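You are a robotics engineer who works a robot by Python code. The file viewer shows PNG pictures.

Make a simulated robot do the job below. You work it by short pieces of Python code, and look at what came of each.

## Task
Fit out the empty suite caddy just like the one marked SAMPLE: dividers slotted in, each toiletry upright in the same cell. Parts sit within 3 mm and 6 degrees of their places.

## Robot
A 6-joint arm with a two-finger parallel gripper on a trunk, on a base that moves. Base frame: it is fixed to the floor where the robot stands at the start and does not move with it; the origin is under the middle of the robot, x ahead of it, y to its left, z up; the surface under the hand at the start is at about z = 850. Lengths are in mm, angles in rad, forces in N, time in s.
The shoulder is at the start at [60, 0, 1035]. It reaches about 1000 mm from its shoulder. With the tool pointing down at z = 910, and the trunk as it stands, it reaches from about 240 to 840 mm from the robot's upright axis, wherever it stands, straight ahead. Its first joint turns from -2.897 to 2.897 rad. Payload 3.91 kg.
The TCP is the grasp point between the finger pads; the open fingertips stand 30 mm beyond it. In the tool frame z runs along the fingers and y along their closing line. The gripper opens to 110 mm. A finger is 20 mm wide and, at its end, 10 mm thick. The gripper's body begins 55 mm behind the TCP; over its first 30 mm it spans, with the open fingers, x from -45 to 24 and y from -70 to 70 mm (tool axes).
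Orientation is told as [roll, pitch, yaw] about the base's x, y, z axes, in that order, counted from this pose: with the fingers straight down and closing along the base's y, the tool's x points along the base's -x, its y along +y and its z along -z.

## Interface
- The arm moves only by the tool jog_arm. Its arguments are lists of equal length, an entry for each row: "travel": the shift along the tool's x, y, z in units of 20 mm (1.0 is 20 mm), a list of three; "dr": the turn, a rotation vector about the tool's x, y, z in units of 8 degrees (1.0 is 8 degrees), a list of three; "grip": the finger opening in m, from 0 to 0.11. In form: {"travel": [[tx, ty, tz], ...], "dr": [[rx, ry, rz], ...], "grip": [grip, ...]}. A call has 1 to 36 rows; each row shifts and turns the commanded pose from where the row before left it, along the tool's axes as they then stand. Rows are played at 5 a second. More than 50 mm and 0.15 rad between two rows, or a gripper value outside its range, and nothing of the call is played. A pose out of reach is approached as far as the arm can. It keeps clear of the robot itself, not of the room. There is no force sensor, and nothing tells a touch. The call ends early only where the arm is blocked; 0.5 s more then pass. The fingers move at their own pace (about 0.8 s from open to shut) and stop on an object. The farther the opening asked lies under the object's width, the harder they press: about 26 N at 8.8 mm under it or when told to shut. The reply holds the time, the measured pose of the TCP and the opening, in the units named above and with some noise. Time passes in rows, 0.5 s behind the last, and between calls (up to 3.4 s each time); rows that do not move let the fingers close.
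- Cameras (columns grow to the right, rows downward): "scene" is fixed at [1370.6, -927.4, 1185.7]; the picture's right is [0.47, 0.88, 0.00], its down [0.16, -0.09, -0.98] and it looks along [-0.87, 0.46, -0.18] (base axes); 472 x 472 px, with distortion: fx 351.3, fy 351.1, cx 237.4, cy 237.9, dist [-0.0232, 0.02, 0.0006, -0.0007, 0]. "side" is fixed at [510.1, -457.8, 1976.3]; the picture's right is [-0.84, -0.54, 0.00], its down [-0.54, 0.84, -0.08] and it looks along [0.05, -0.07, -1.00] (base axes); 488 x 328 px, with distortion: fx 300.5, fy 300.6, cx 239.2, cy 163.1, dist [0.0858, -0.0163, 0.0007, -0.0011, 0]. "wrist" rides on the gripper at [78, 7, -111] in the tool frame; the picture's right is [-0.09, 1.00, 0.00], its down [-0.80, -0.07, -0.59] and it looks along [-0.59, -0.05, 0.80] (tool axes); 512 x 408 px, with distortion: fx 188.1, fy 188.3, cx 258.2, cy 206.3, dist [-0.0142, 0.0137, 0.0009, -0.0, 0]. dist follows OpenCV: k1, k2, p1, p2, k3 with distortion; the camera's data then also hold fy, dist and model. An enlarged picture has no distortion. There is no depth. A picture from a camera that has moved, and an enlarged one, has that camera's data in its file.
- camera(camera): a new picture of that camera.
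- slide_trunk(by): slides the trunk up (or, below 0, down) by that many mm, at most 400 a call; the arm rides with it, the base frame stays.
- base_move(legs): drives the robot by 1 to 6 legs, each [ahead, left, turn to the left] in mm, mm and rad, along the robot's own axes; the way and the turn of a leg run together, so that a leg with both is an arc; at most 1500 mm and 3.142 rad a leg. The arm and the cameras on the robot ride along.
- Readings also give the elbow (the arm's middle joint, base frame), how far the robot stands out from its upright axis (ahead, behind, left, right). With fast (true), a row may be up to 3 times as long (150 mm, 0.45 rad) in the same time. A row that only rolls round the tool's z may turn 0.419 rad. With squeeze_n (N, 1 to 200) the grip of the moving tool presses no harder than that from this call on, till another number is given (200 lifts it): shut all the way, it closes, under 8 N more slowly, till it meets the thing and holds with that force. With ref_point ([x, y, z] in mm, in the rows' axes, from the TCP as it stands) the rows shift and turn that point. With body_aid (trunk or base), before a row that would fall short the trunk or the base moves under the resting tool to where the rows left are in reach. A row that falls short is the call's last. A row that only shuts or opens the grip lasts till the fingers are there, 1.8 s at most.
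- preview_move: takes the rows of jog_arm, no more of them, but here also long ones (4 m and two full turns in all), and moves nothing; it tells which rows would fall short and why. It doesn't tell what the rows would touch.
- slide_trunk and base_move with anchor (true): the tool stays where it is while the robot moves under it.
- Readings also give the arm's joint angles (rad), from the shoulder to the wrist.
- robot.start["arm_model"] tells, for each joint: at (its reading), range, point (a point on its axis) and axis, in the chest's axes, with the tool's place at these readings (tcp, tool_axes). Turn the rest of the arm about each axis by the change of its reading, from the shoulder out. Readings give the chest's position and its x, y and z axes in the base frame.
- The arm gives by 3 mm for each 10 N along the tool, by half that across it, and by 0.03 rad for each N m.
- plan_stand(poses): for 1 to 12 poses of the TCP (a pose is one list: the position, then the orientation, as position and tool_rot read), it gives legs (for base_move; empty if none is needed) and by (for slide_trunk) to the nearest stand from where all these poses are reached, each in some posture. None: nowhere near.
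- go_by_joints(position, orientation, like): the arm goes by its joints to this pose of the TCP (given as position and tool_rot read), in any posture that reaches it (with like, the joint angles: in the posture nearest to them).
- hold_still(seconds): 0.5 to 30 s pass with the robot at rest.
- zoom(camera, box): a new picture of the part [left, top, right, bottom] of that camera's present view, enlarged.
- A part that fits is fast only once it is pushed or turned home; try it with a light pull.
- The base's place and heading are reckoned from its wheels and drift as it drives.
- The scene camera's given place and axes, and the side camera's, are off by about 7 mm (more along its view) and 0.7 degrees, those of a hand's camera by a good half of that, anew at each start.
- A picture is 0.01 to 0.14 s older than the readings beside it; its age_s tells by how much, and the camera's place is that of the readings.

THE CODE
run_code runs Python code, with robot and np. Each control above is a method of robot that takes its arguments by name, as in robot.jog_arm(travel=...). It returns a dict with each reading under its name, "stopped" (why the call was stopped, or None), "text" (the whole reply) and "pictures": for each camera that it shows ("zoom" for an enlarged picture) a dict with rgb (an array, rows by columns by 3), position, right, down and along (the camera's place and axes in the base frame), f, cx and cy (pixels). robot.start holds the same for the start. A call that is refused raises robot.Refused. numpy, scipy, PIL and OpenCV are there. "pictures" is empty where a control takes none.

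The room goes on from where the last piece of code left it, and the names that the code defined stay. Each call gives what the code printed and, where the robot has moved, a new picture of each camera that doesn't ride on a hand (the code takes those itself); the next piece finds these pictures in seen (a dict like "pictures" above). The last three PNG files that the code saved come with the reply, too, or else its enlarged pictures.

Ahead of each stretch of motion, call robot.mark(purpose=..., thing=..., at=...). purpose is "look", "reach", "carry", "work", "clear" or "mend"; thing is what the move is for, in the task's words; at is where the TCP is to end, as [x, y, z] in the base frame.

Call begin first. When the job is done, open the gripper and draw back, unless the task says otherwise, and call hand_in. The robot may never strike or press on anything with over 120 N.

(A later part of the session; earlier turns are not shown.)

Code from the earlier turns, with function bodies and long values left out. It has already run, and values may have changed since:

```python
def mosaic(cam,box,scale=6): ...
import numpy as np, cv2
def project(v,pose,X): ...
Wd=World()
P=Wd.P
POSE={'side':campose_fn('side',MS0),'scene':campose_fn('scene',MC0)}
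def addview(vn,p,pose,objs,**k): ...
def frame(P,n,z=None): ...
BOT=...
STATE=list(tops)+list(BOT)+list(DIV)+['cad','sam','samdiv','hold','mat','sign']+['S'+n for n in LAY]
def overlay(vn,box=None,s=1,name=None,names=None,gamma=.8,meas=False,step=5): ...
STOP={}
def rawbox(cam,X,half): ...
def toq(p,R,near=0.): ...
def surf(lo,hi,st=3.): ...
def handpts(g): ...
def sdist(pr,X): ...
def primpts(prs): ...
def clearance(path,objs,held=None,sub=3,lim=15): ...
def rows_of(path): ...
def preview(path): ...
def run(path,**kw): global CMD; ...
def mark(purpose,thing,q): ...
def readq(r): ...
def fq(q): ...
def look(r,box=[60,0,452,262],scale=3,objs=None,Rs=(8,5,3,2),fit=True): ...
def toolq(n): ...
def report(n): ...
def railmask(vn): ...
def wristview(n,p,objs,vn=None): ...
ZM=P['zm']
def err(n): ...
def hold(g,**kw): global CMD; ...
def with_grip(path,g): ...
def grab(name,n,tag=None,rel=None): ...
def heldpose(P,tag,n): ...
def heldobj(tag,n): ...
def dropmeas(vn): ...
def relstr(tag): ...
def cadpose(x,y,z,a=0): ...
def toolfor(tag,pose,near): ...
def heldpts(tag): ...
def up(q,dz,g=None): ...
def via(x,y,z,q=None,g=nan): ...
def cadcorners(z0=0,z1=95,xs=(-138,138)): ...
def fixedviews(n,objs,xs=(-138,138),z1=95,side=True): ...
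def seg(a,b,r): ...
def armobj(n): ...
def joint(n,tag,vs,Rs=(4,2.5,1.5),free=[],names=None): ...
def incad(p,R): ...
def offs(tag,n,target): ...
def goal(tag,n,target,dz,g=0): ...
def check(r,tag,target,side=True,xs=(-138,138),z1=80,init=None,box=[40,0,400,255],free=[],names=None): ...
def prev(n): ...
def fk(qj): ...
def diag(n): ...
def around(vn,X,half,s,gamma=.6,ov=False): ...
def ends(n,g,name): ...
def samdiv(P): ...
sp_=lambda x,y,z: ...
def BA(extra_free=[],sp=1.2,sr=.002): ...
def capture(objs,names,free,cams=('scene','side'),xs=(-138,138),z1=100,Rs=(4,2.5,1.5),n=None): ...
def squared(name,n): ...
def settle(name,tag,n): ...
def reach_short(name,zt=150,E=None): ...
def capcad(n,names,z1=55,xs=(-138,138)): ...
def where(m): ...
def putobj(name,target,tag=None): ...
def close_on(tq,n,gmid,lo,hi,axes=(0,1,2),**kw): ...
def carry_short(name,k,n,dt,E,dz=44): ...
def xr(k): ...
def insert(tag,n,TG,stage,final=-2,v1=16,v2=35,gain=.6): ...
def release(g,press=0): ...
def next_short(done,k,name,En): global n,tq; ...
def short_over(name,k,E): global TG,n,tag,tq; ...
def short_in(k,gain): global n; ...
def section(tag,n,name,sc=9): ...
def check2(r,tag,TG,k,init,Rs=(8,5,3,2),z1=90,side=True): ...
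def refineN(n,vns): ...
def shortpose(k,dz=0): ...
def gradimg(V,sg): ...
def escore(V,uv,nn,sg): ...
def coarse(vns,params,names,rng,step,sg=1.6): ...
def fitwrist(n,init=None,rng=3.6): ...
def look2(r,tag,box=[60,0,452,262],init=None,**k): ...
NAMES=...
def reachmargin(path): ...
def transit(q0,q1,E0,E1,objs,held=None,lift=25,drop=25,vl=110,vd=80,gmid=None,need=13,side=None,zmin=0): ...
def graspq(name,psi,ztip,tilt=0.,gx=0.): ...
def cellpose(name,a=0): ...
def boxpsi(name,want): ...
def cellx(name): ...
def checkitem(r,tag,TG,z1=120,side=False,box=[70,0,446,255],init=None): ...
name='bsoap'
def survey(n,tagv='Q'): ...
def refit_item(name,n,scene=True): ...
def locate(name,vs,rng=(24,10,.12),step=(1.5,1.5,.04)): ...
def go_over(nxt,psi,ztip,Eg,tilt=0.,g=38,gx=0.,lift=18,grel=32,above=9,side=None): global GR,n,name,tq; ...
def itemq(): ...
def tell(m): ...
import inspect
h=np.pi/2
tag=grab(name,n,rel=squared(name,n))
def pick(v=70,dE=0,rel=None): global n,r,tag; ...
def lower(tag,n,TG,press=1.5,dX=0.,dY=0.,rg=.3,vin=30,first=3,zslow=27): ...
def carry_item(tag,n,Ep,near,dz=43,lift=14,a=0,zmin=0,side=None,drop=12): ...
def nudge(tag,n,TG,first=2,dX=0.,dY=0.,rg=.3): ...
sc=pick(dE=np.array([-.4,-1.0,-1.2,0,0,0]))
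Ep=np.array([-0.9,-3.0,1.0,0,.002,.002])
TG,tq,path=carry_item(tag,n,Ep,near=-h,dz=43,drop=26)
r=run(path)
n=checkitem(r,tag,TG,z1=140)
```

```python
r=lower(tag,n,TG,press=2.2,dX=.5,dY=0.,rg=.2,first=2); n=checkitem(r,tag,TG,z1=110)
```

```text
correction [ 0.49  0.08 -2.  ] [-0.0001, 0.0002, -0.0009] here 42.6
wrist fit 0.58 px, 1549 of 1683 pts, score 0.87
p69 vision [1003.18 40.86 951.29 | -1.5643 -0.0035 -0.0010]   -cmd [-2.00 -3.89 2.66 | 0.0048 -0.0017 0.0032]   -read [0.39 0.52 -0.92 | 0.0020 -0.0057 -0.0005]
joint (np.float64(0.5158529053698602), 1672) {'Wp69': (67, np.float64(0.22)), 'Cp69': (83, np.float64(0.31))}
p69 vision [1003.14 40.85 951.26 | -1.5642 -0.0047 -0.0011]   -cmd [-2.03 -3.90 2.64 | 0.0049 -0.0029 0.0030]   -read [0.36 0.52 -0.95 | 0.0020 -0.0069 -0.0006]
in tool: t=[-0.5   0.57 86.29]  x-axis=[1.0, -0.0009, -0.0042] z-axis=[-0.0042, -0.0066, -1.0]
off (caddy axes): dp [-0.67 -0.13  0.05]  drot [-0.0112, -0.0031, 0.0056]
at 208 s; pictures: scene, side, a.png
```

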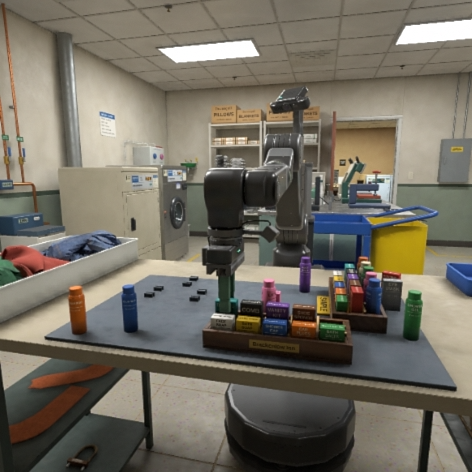

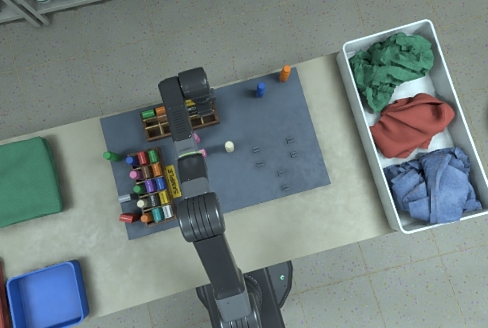

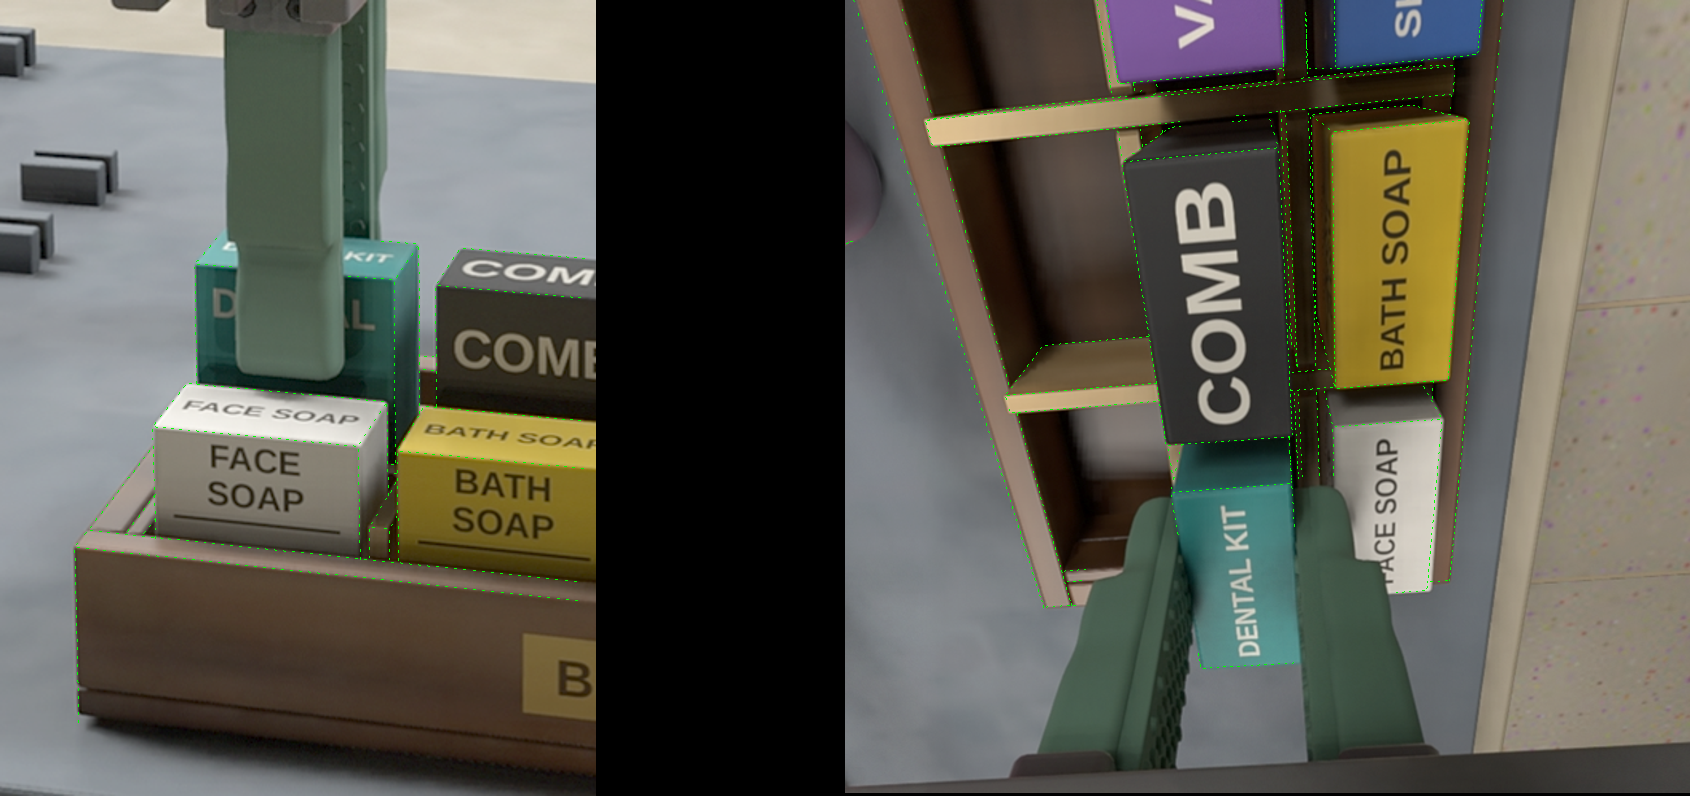

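```python
q=graspq('mend',boxpsi('mend',64),56); print(clearance(np.array([np.r_[q,38],up(np.r_[q,38],30)]),STATE,lim=30))
print([s for s in STATE])
go_over('mend',64,56,np.array([-2.2,-1.6,2.5,0,0,0]),lift=26)
```

```text
{('hand', 'mend'): (8.2, 0.3), ('hand', 'eye'): (23.6, 0.0), ('hand', 'sam'): (28.5, 0.0), ('hand', 'Scream'): (29.9, 0.0)}
['lip', 'eye', 'mend', 'orange', 'blue', 'cream', 'pink', 'purple', 'green', 'cad', 'sam', 'samdiv', 'hold', 'mat', 'sign', 'Sface', 'Sbsoap', 'Sshower', 'Sear', 'Ssalts', 'Sdental', 'Scomb', 'Svanity', 'Sshoe', 'Smend', 'Sorange', 'Scream', 'Sgreen', 'Spink', 'Sblue', 'NL1', 'NL2', 'Ns3', 'Ns1', 'Ns4', 'Ns2', 'Nbsoap', 'Nshower', 'Near', 'Nsalts', 'Nface', 'Ncomb', 'Nvanity', 'Nshoe']
transit z 150 rows 25 reach margin 55.3 bad {} near {('hand', 'Nface'): 3.9, ('hand', 'Ndental'): 4.9, ('hand', 'mend'): 12.2}
wrist fit 0.49 px, 1931 of 2048 pts, score 0.87
p70 vision [696.12 397.51 970.11 | 1.1084 -0.0015 0.0005]   -cmd [-1.12 -1.49 2.69 | -0.0012 -0.0015 0.0005]   -read [-0.88 1.20 -1.04 | -0.0014 -0.0019 -0.0007]
mend score 0.95 (np.float64(0.2638726836619317), 185) shift [ 0.02 -0.01 -0.  ]
off target [1.07 0.13 27.19 | -0.0007 -0.0015 0.0005]
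(np.float64(0.2592860803174146), 1132)
dental  off its place [-0.8   0.9  -0.01] deg [ 0.32 -0.04  0.31]
at 215 s; pictures: scene, side, a.png, b.png
```

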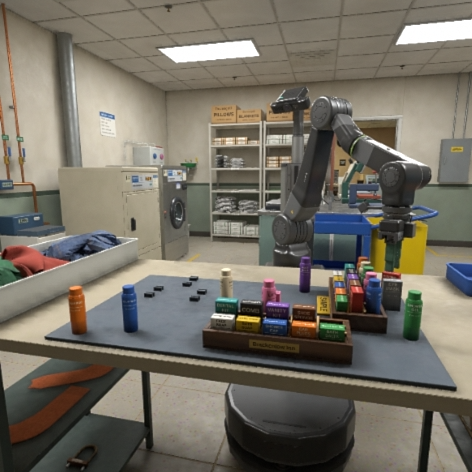

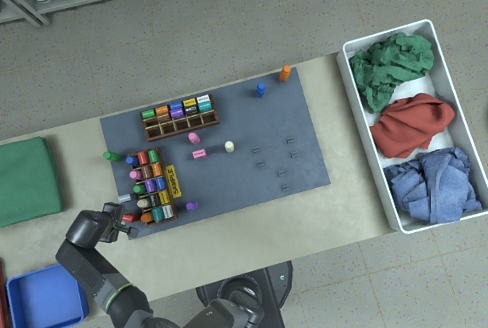

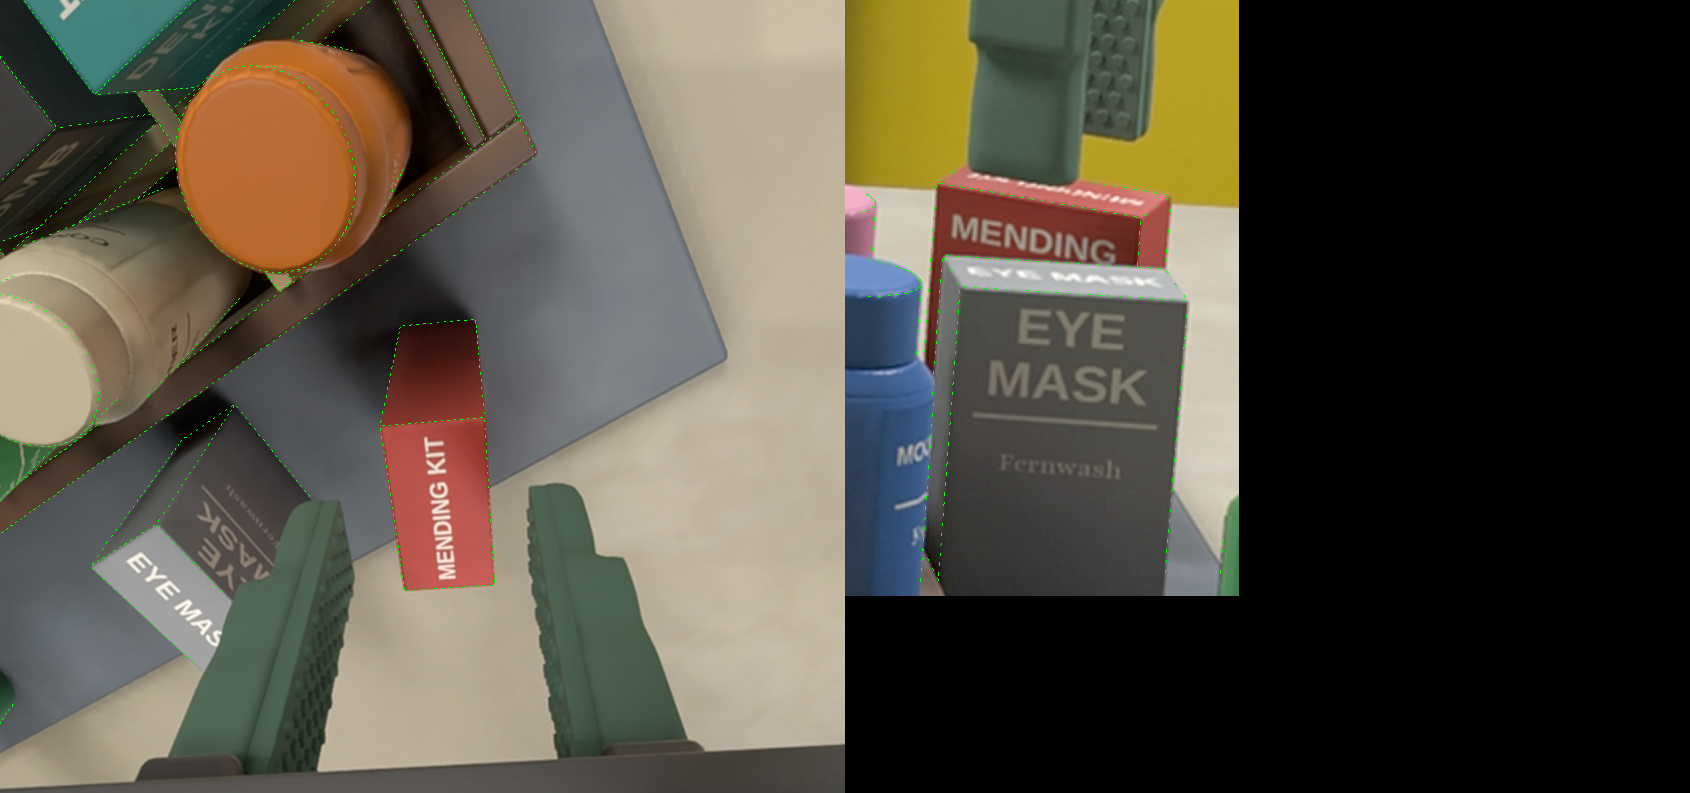

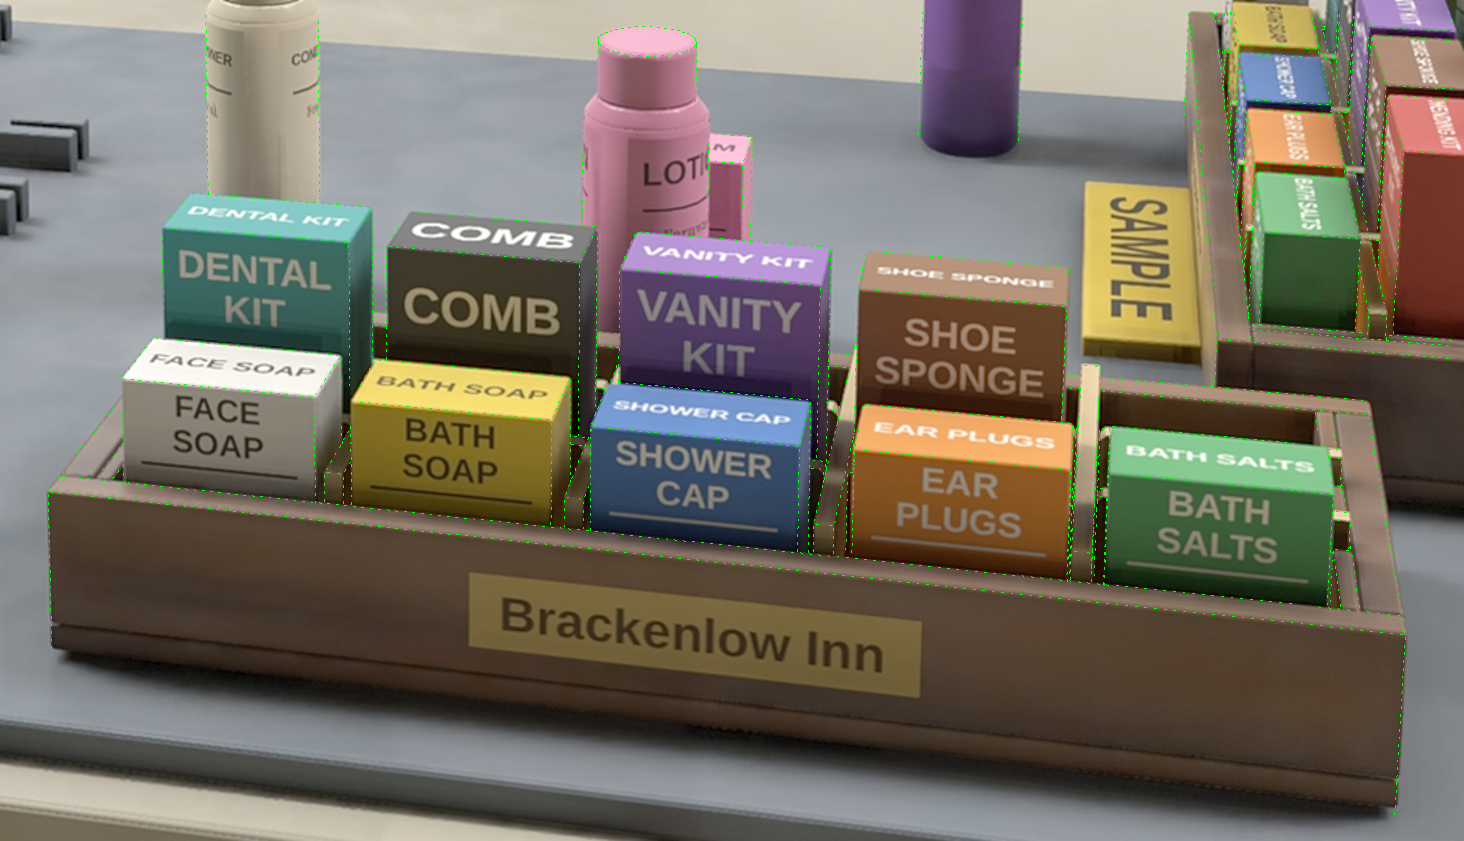

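```python
sc=pick(dE=np.array([-.3,-.6,-1.0,0,0,0]))
assert 19.5<r['gripper_width']<22.5 and sc>.7
Ep=np.array([-0.7,-2.7,1.5,0,.002,.002])
TG,tq,path=carry_item(tag,n,Ep,near=-h,dz=43,drop=26,lift=40,zmin=ZM+200)
assert reachmargin(path)>5
pv=preview(path); print(pv); assert 'every row' in pv
mark('carry',NAMES[name],tq); r=run(path); n=checkitem(r,tag,TG,z1=140)
```

```text
descent {('hand', 'mend'): (7.6, 1.0)}
grip 20.7
wrist fit 0.53 px, 1413 of 1565 pts, score 0.84
p71 vision [694.09 398.48 943.67 | 1.1077 -0.0022 0.0017]   -cmd [-2.39 -1.00 2.43 | -0.0020 -0.0030 0.0020]   -read [-0.63 -0.50 -0.37 | -0.0021 -0.0006 -0.0005]
held score 0.8574697746345654 [np.float64(-0.4), np.float64(-0.2), np.float64(0.8)]
transit z 216 rows 25 reach margin 22.8 bad {} near {('held', 'mat'): -0.8, ('held', 'NL1'): 7.4, ('held', 'NL2'): 7.4, ('held', 'Ns2'): 7.5, ('held', 'Nsalts'): 7.7, ('held', 'Nshoe'): 9.4}
place [1004.23 242.18 952.47 | -1.5686 0.0000 0.0017]
every row is in reach
wrist fit 0.45 px, 1546 of 1629 pts, score 0.89
p72 vision [1003.93 240.63 995.62 | -1.5652 0.0004 0.0001]   -cmd [-1.00 -4.25 1.65 | 0.0034 0.0024 0.0003]   -read [0.31 0.58 0.63 | 0.0000 -0.0019 -0.0014]
joint (np.float64(0.41322367964060525), 1813) {'Wp72': (100, np.float64(0.34)), 'Cp72': (171, np.float64(0.33))}
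p72 vision [1003.92 240.67 995.58 | -1.5651 0.0005 -0.0002]   -cmd [-1.01 -4.21 1.62 | 0.0035 0.0025 0.0000]   -read [0.31 0.61 0.60 | 0.0001 -0.0017 -0.0017]
in tool: t=[ 0.21 -0.81 87.02]  x-axis=[1.0, -0.0004, 0.0002] z-axis=[0.0002, 0.0129, -0.9999]
off (caddy axes): dp [-1.46  0.96 43.63]  drot [0.0135, 0.0004, 0.0039]
at 222 s; pictures: scene, side, c.png, a.png
```

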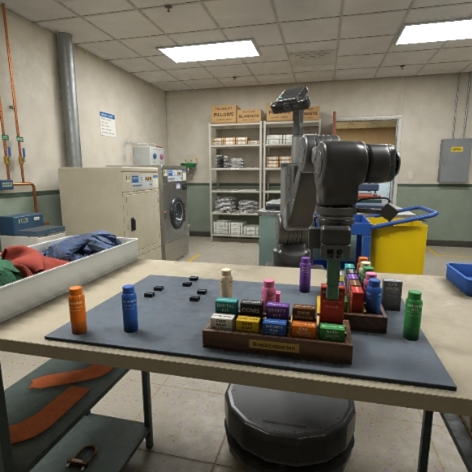

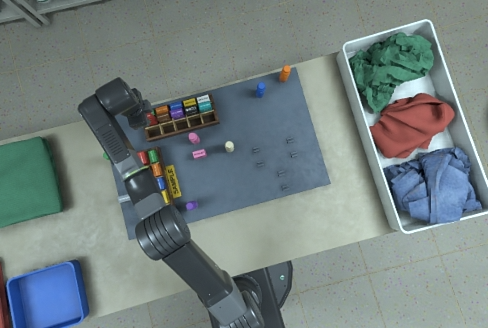

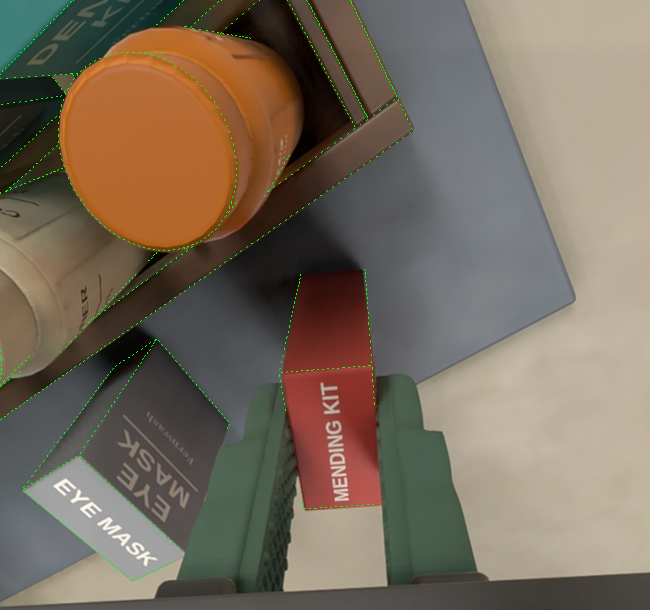

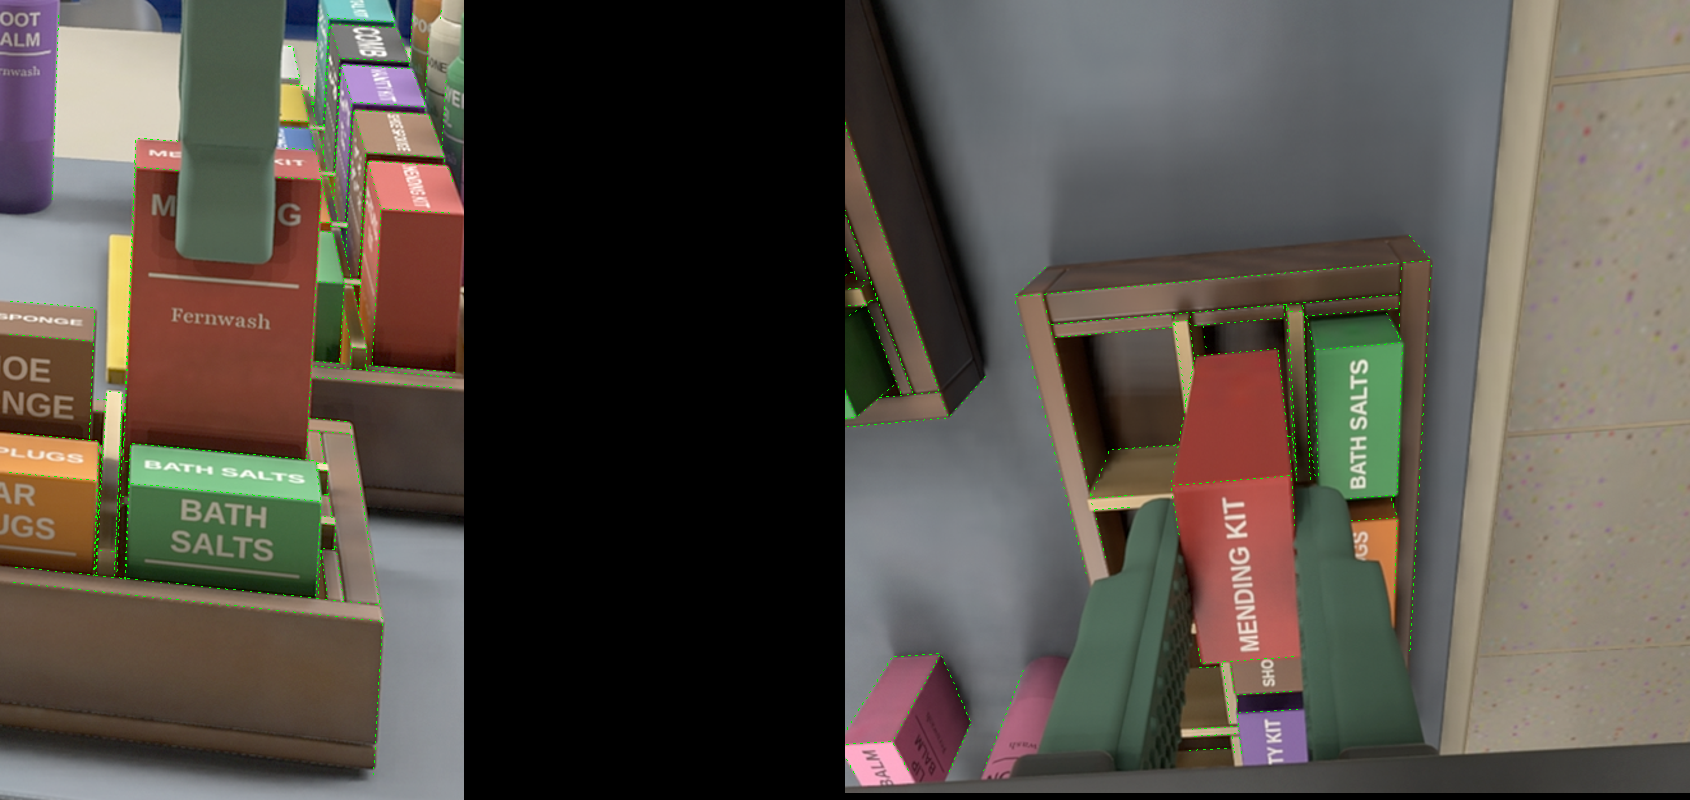

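```python
r=lower(tag,n,TG,press=2.0,dX=.3,dY=0.4,rg=.3,first=2.5); n=checkitem(r,tag,TG,z1=110)
```

```text
correction [ 0.31  1.05 -2.5 ] [-0.0012, -0.004, 0.0001] here 43.6
wrist fit 0.45 px, 1262 of 1352 pts, score 0.88
p73 vision [1004.63 242.65 952.51 | -1.5743 -0.0074 0.0022]   -cmd [-0.60 -3.29 4.18 | -0.0046 -0.0014 0.0023]   -read [-0.48 -0.18 1.80 | -0.0011 0.0003 -0.0004]
joint (np.float64(0.4394687155728626), 1422) {'Wp73': (75, np.float64(0.35)), 'Cp73': (86, np.float64(0.34))}
p73 vision [1004.64 242.63 952.52 | -1.5743 -0.0075 0.0023]   -cmd [-0.60 -3.30 4.18 | -0.0046 -0.0015 0.0025]   -read [-0.47 -0.19 1.80 | -0.0011 0.0002 -0.0002]
in tool: t=[ 0.05 -0.87 86.63]  x-axis=[1.0, -0.0028, 0.0034] z-axis=[0.0034, 0.0144, -0.9999]
off (caddy axes): dp [ 0.56 -0.39  0.96]  drot [0.0069, 0.001, -0.0029]
at 223 s; pictures: scene, side, a.png
```

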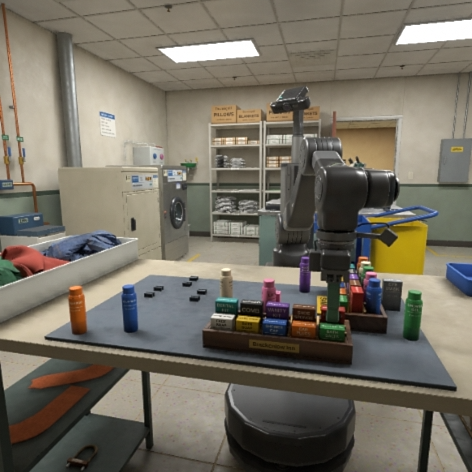

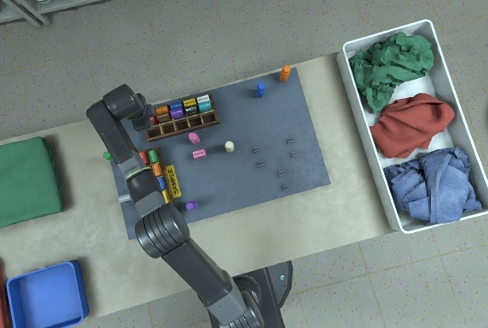

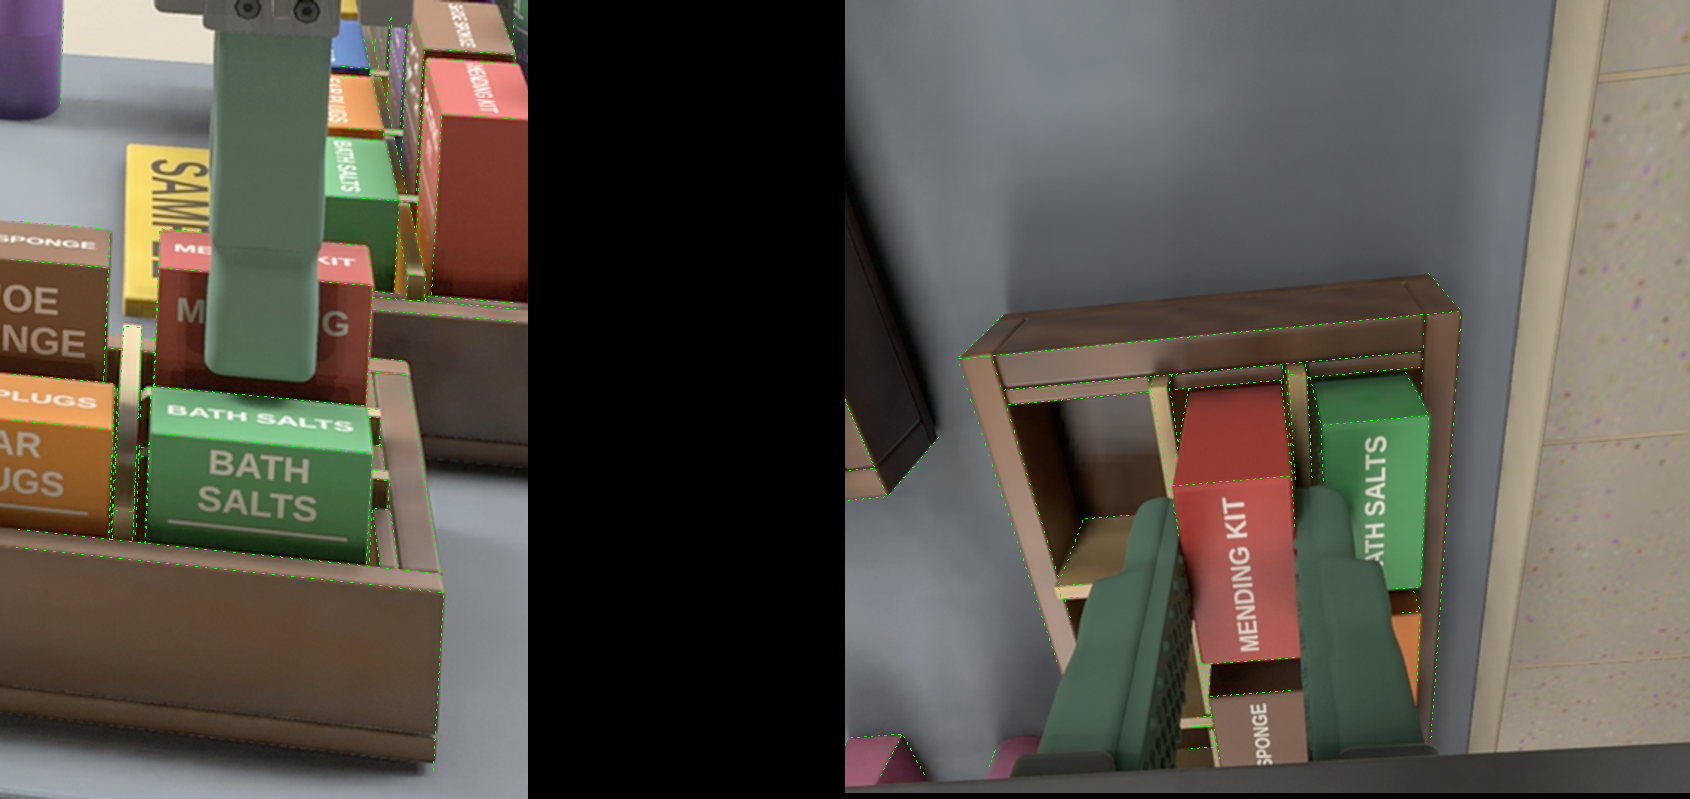

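```python
import cv2
from PIL import Image, ImageDraw
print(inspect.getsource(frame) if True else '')
print(BOT, [ (p[0],p[1].round(1),np.linalg.norm(p[2],axis=0).round(1)) for p in Wd.obj['pink'](P)])
print(P['sam.a'],np.degrees(P['sam.a']),np.degrees(P['cad.a']))
def unwrap(vn,o,R=np.eye(3),z0=25,z1=80,rad=15.2,sc=4):
    v=Wd.view[vn]; pose=v['pose'](P); th=np.radians(np.arange(-180,180,1/ (sc/2))); zs=np.arange(z1,z0,-1/(sc*1.2))
    T,Z=np.meshgrid(th,zs); N=np.c_[np.cos(T).ravel(),np.sin(T).ravel(),0*T.ravel()]@R.T; X=o+rad*N+Z.ravel()[:,None]*R[:,2]
    uv=project(v,pose,X).astype(np.float32); D=pose[0]-X; D/=np.linalg.norm(D,axis=1)[:,None]; ok=((D*N).sum(1)>.12).reshape(T.shape)
    im=cv2.remap(v['rgb'],uv[:,0].reshape(T.shape),uv[:,1].reshape(T.shape),cv2.INTER_CUBIC); im[~ok]=0; return im
def axisimg(im,txt,sc=4):
    I=Image.fromarray(im.astype(np.uint8)); d=ImageDraw.Draw(I)
    for a in range(-180,180,10):
        x=(a+180)*sc/2; d.line([x,0,x,10 if a%30 else 18],fill=(255,255,0))
        if a%30==0: d.text((x+2,14),str(a),fill=(255,255,0))
    d.text((4,40),txt,fill=(255,255,255)); return np.array(I)
ims=[]
for b in ['orange','cream','green','pink','blue']:
    o,_=frame(P,b); G=mosaic('scene',rawbox('scene',[o+[a,c,e] for a in(-20,20) for c in(-20,20) for e in(0,100)],3)); addview('U'+b,G,POSE['scene'],STATE)
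    ims.append(axisimg(unwrap('U'+b,o),b))
Image.fromarray(np.vstack(ims)).save('a.png')
```

```text
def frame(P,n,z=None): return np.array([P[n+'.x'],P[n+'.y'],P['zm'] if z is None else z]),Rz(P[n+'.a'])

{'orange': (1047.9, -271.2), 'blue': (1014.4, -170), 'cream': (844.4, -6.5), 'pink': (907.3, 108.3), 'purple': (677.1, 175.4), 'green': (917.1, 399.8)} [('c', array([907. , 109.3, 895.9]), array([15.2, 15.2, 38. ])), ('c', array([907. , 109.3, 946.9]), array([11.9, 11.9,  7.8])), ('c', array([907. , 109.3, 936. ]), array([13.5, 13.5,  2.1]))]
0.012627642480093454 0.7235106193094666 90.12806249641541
at 223 s; pictures: a.png
```

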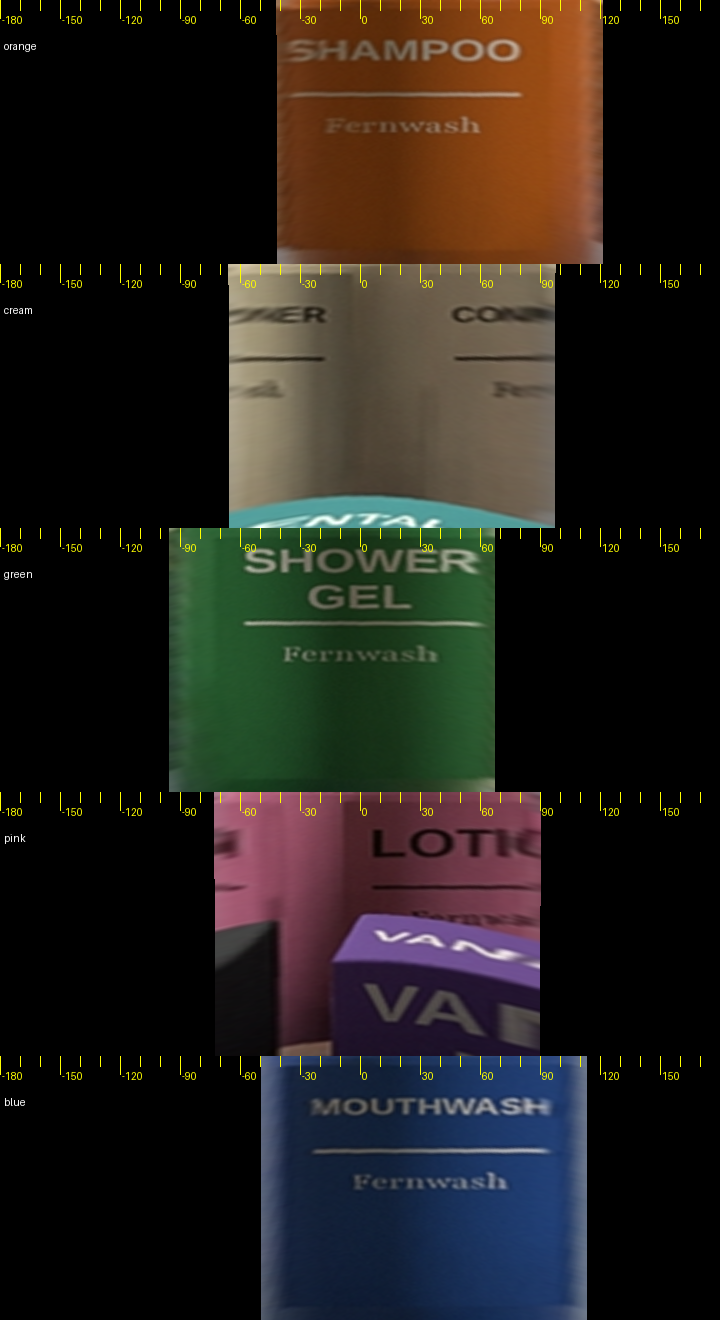

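```python
LAB=dict(orange=22,cream=104.8,green=0.2,pink=63.8,blue=35.3)
ims=[]
for b in ['orange','cream','green','pink','blue']:
    pr=Wd.obj['S'+b](P)[0]; o=pr[1].copy(); o[2]=ZM+8
    G=mosaic('scene',rawbox('scene',[o+[a,c,e] for a in(-20,20) for c in(-20,20) for e in(0,100)],3)); addview('U'+b,G,POSE['scene'],STATE)
    row=[axisimg(unwrap('U'+b,o,z0=40),'S'+b)]
    row.append(axisimg(unwrap('Wp70' if b in('orange','cream') else 'Wp63',o,z0=40),'wrist'))
    ims.append(np.hstack(row)); print(b,o.round(1))
Image.fromarray(np.vstack(ims)).save('a.png')
```

```text
orange [679.  327.6 864.9]
cream [729.2 328.2 864.9]
green [779.6 328.9 864.9]
pink [829.7 329.5 864.9]
blue [880.  330.3 864.9]
at 223 s; pictures: a.png
```

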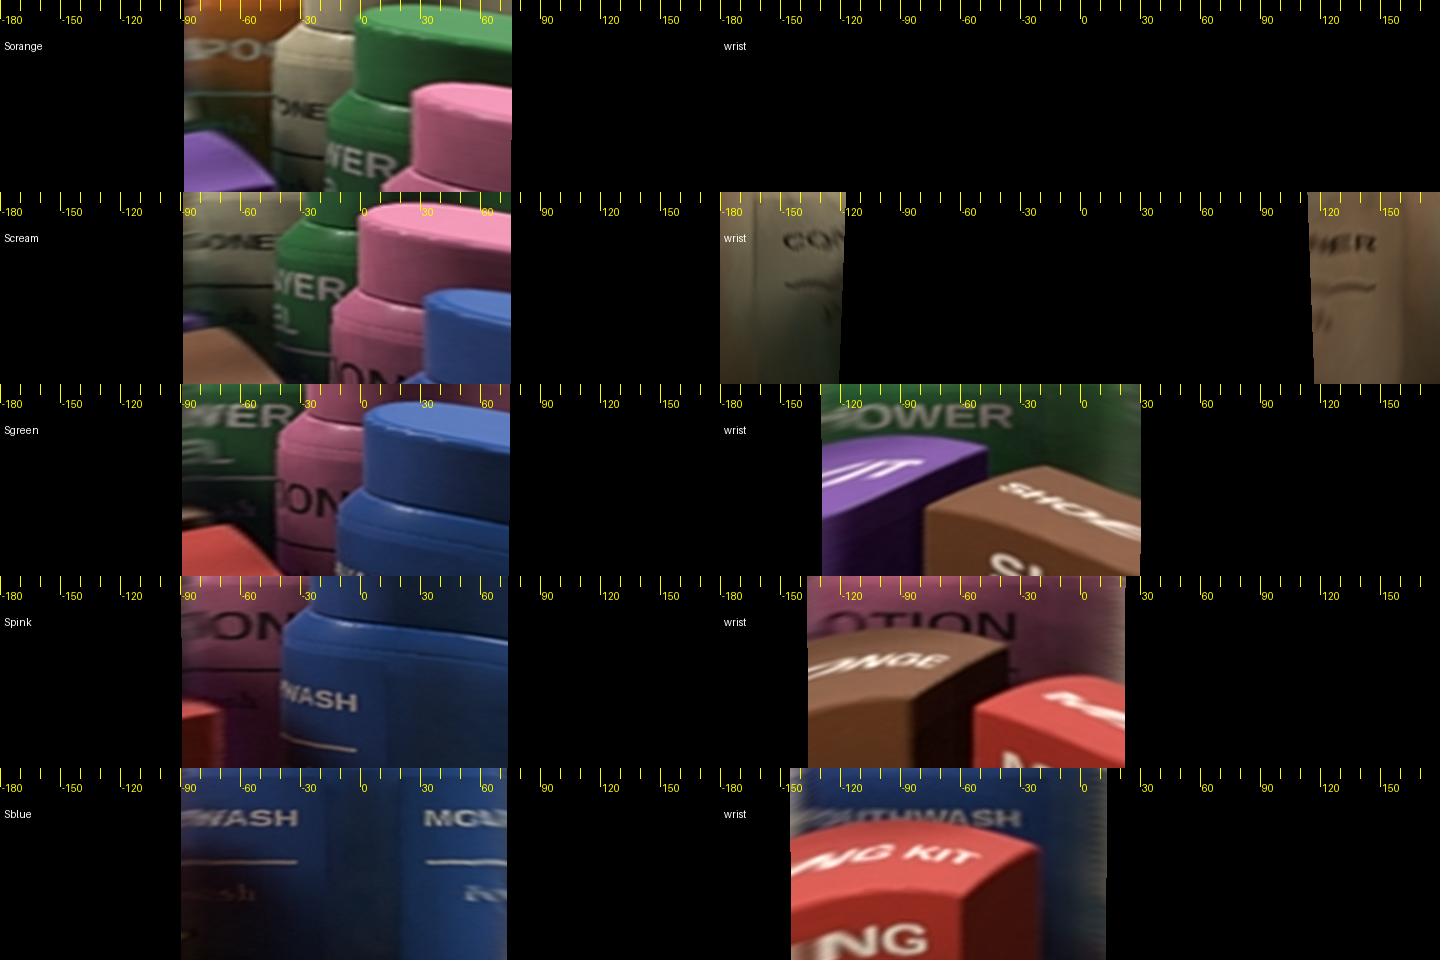

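```python
for b,a in LAB.items(): P[b+'.a']=np.radians(a+90); Wd.prior[b+'.a']=(P[b+'.a'],Wd.prior[b+'.a'][1])
def centred(name,n):
    """pose in the tool after the pads have centred a bottle"""
    o,Q=STOP[n]['tool'](P); p,R=frame(P,name); t=Q.T@(p-o); M=Q.T@R
    z=M[:,2].copy(); z[1]=0; z/=np.linalg.norm(z); x=M[:,0]-z*(z@M[:,0]); x/=np.linalg.norm(x); t[1]=0
    return t,np.c_[x,np.cross(z,x),z]
print([ (p[0],p[1].round(1),np.linalg.norm(p[2],axis=0).round(1)) for p in Wd.obj['green'](P)], cellpose('green')[0])
go_over('green',-90,84,np.array([-1.4,-2.2,2.0,0,0,0]),g=42,lift=26)
```

```text
[('c', array([917.9, 401.1, 895.9]), array([15.2, 15.2, 38. ])), ('c', array([917.9, 401.1, 946.9]), array([11.9, 11.9,  7.8])), ('c', array([917.9, 401.1, 936. ]), array([13.5, 13.5,  2.1]))] [969.67 141.42 864.92]
transit z 159 rows 10 reach margin 39.7 bad {} near {('hand', 'Nsalts'): 3.5, ('hand', 'Nmend'): 4.9, ('hand', 'green'): 12.8}
wrist fit 0.38 px, 990 of 1036 pts, score 0.89
p74 vision [918.23 399.34 992.77 | -1.5731 0.0050 0.0049]   -cmd [-1.03 -3.96 1.05 | -0.0023 0.0050 0.0049]   -read [-0.14 -0.46 -0.43 | 0.0001 0.0027 0.0004]
green score 0.92 (np.float64(0.4624004777609645), 205) shift [-0.02 -0.05]
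off target [0.39 -1.71 21.85 | -0.0023 0.0050 0.0049]
(np.float64(0.28184694970719754), 1054)
mend    off its place [ 0.67 -0.67  0.05] deg [ 0.24 -0.05 -0.08]
at 227 s; pictures: scene, side, a.png, b.png
```

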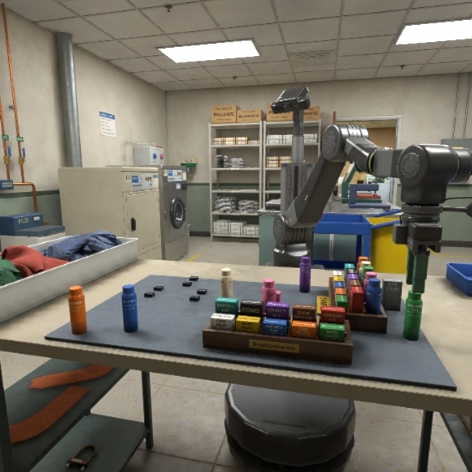

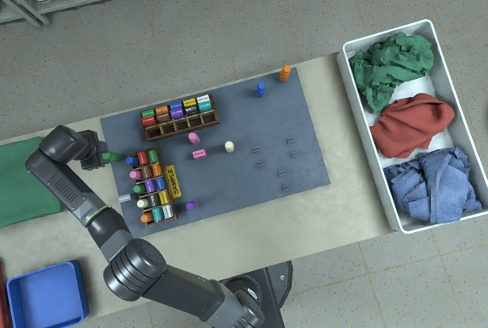

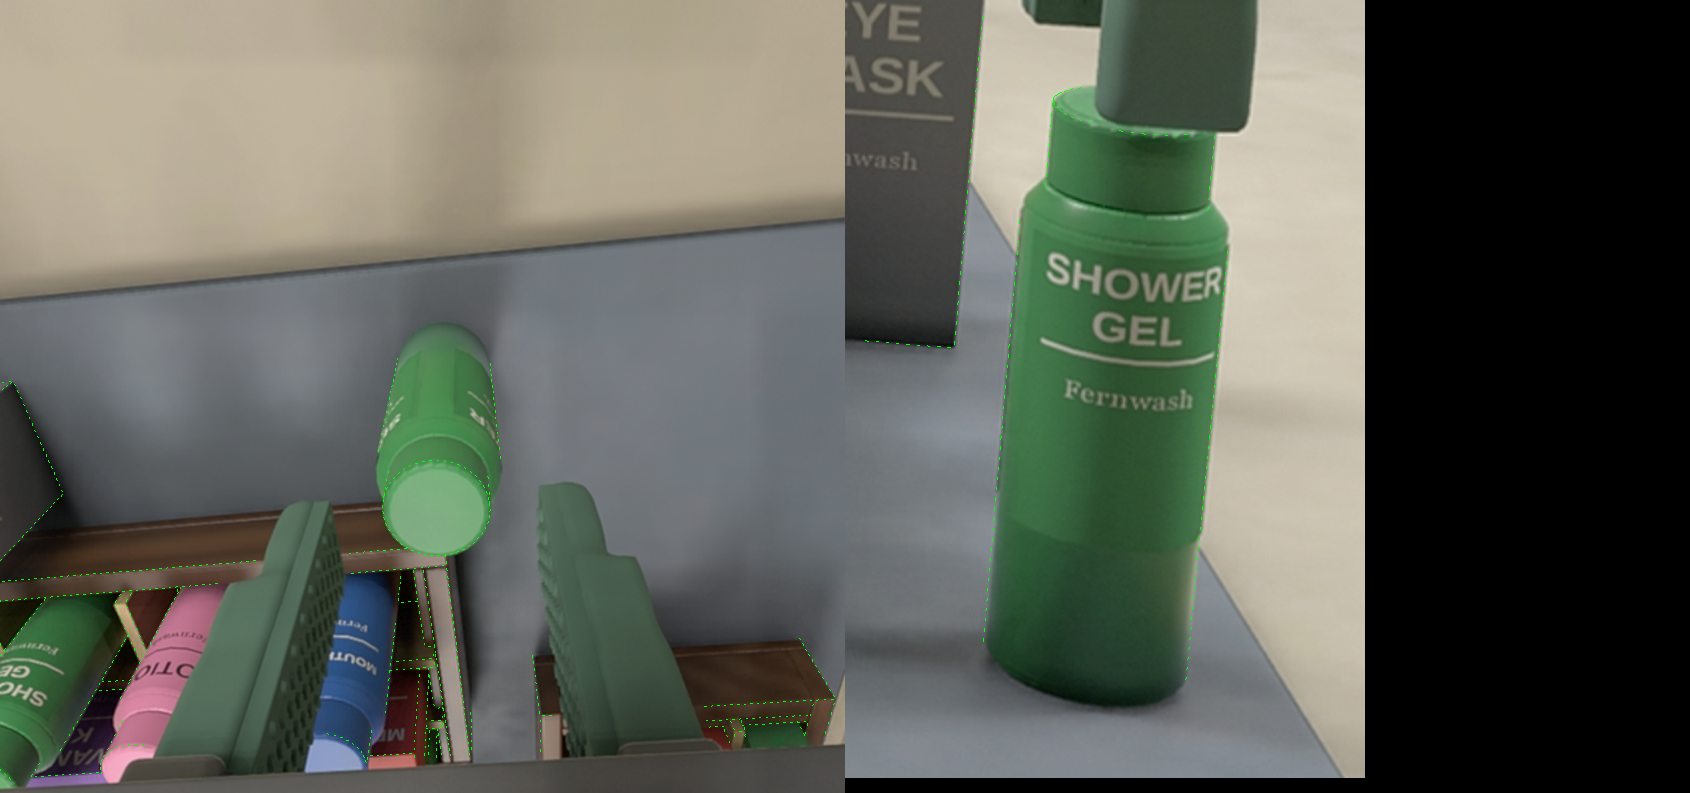

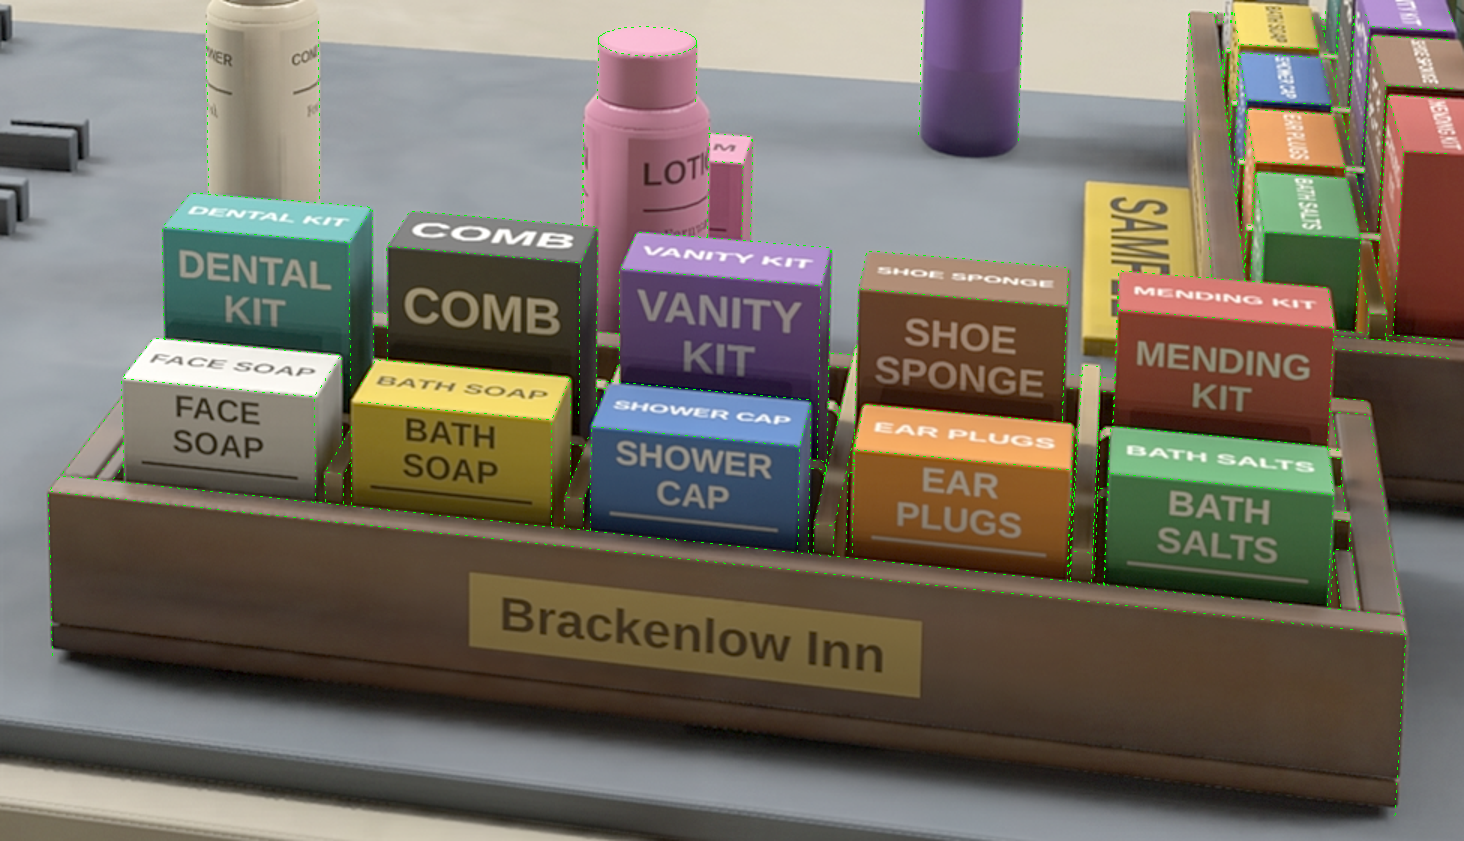

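```python
sc=pick(dE=np.array([-.3,1.0,0,0,0,0]),rel=centred)
Ep=np.array([-0.9,-3.0,1.5,0,.002,.002])
TG,tq,path=carry_item(tag,n,Ep,near=-h,dz=44,drop=20,lift=30)
overlay('W'+n,[250,150,900,760],1.3,name='a.png')
```

```text
descent {('hand', 'green'): (8.0, 3.0)}
grip 22.5
wrist fit 0.34 px, 650 of 689 pts, score 0.88
p75 vision [918.60 400.69 972.20 | -1.5719 0.0041 0.0056]   -cmd [-0.58 -3.32 2.32 | -0.0022 0.0066 0.0081]   -read [1.11 -0.47 -0.82 | 0.0013 0.0018 0.0031]
held score 0.8740721567741014 [np.float64(0.8), np.float64(0.2), np.float64(-0.8)]
transit z 201 rows 13 reach margin 54.7 bad {} near {('held', 'mat'): 1.7, ('held', 'Nvanity'): 9.2, ('held', 'NL2'): 9.3, ('held', 'Ns1'): 12.1, ('held', 'Ns4'): 12.1}
place [969.48 140.33 979.40 | -1.5738 0.0000 0.0056]
at 228 s; pictures: scene, side, c.png, a.png
```

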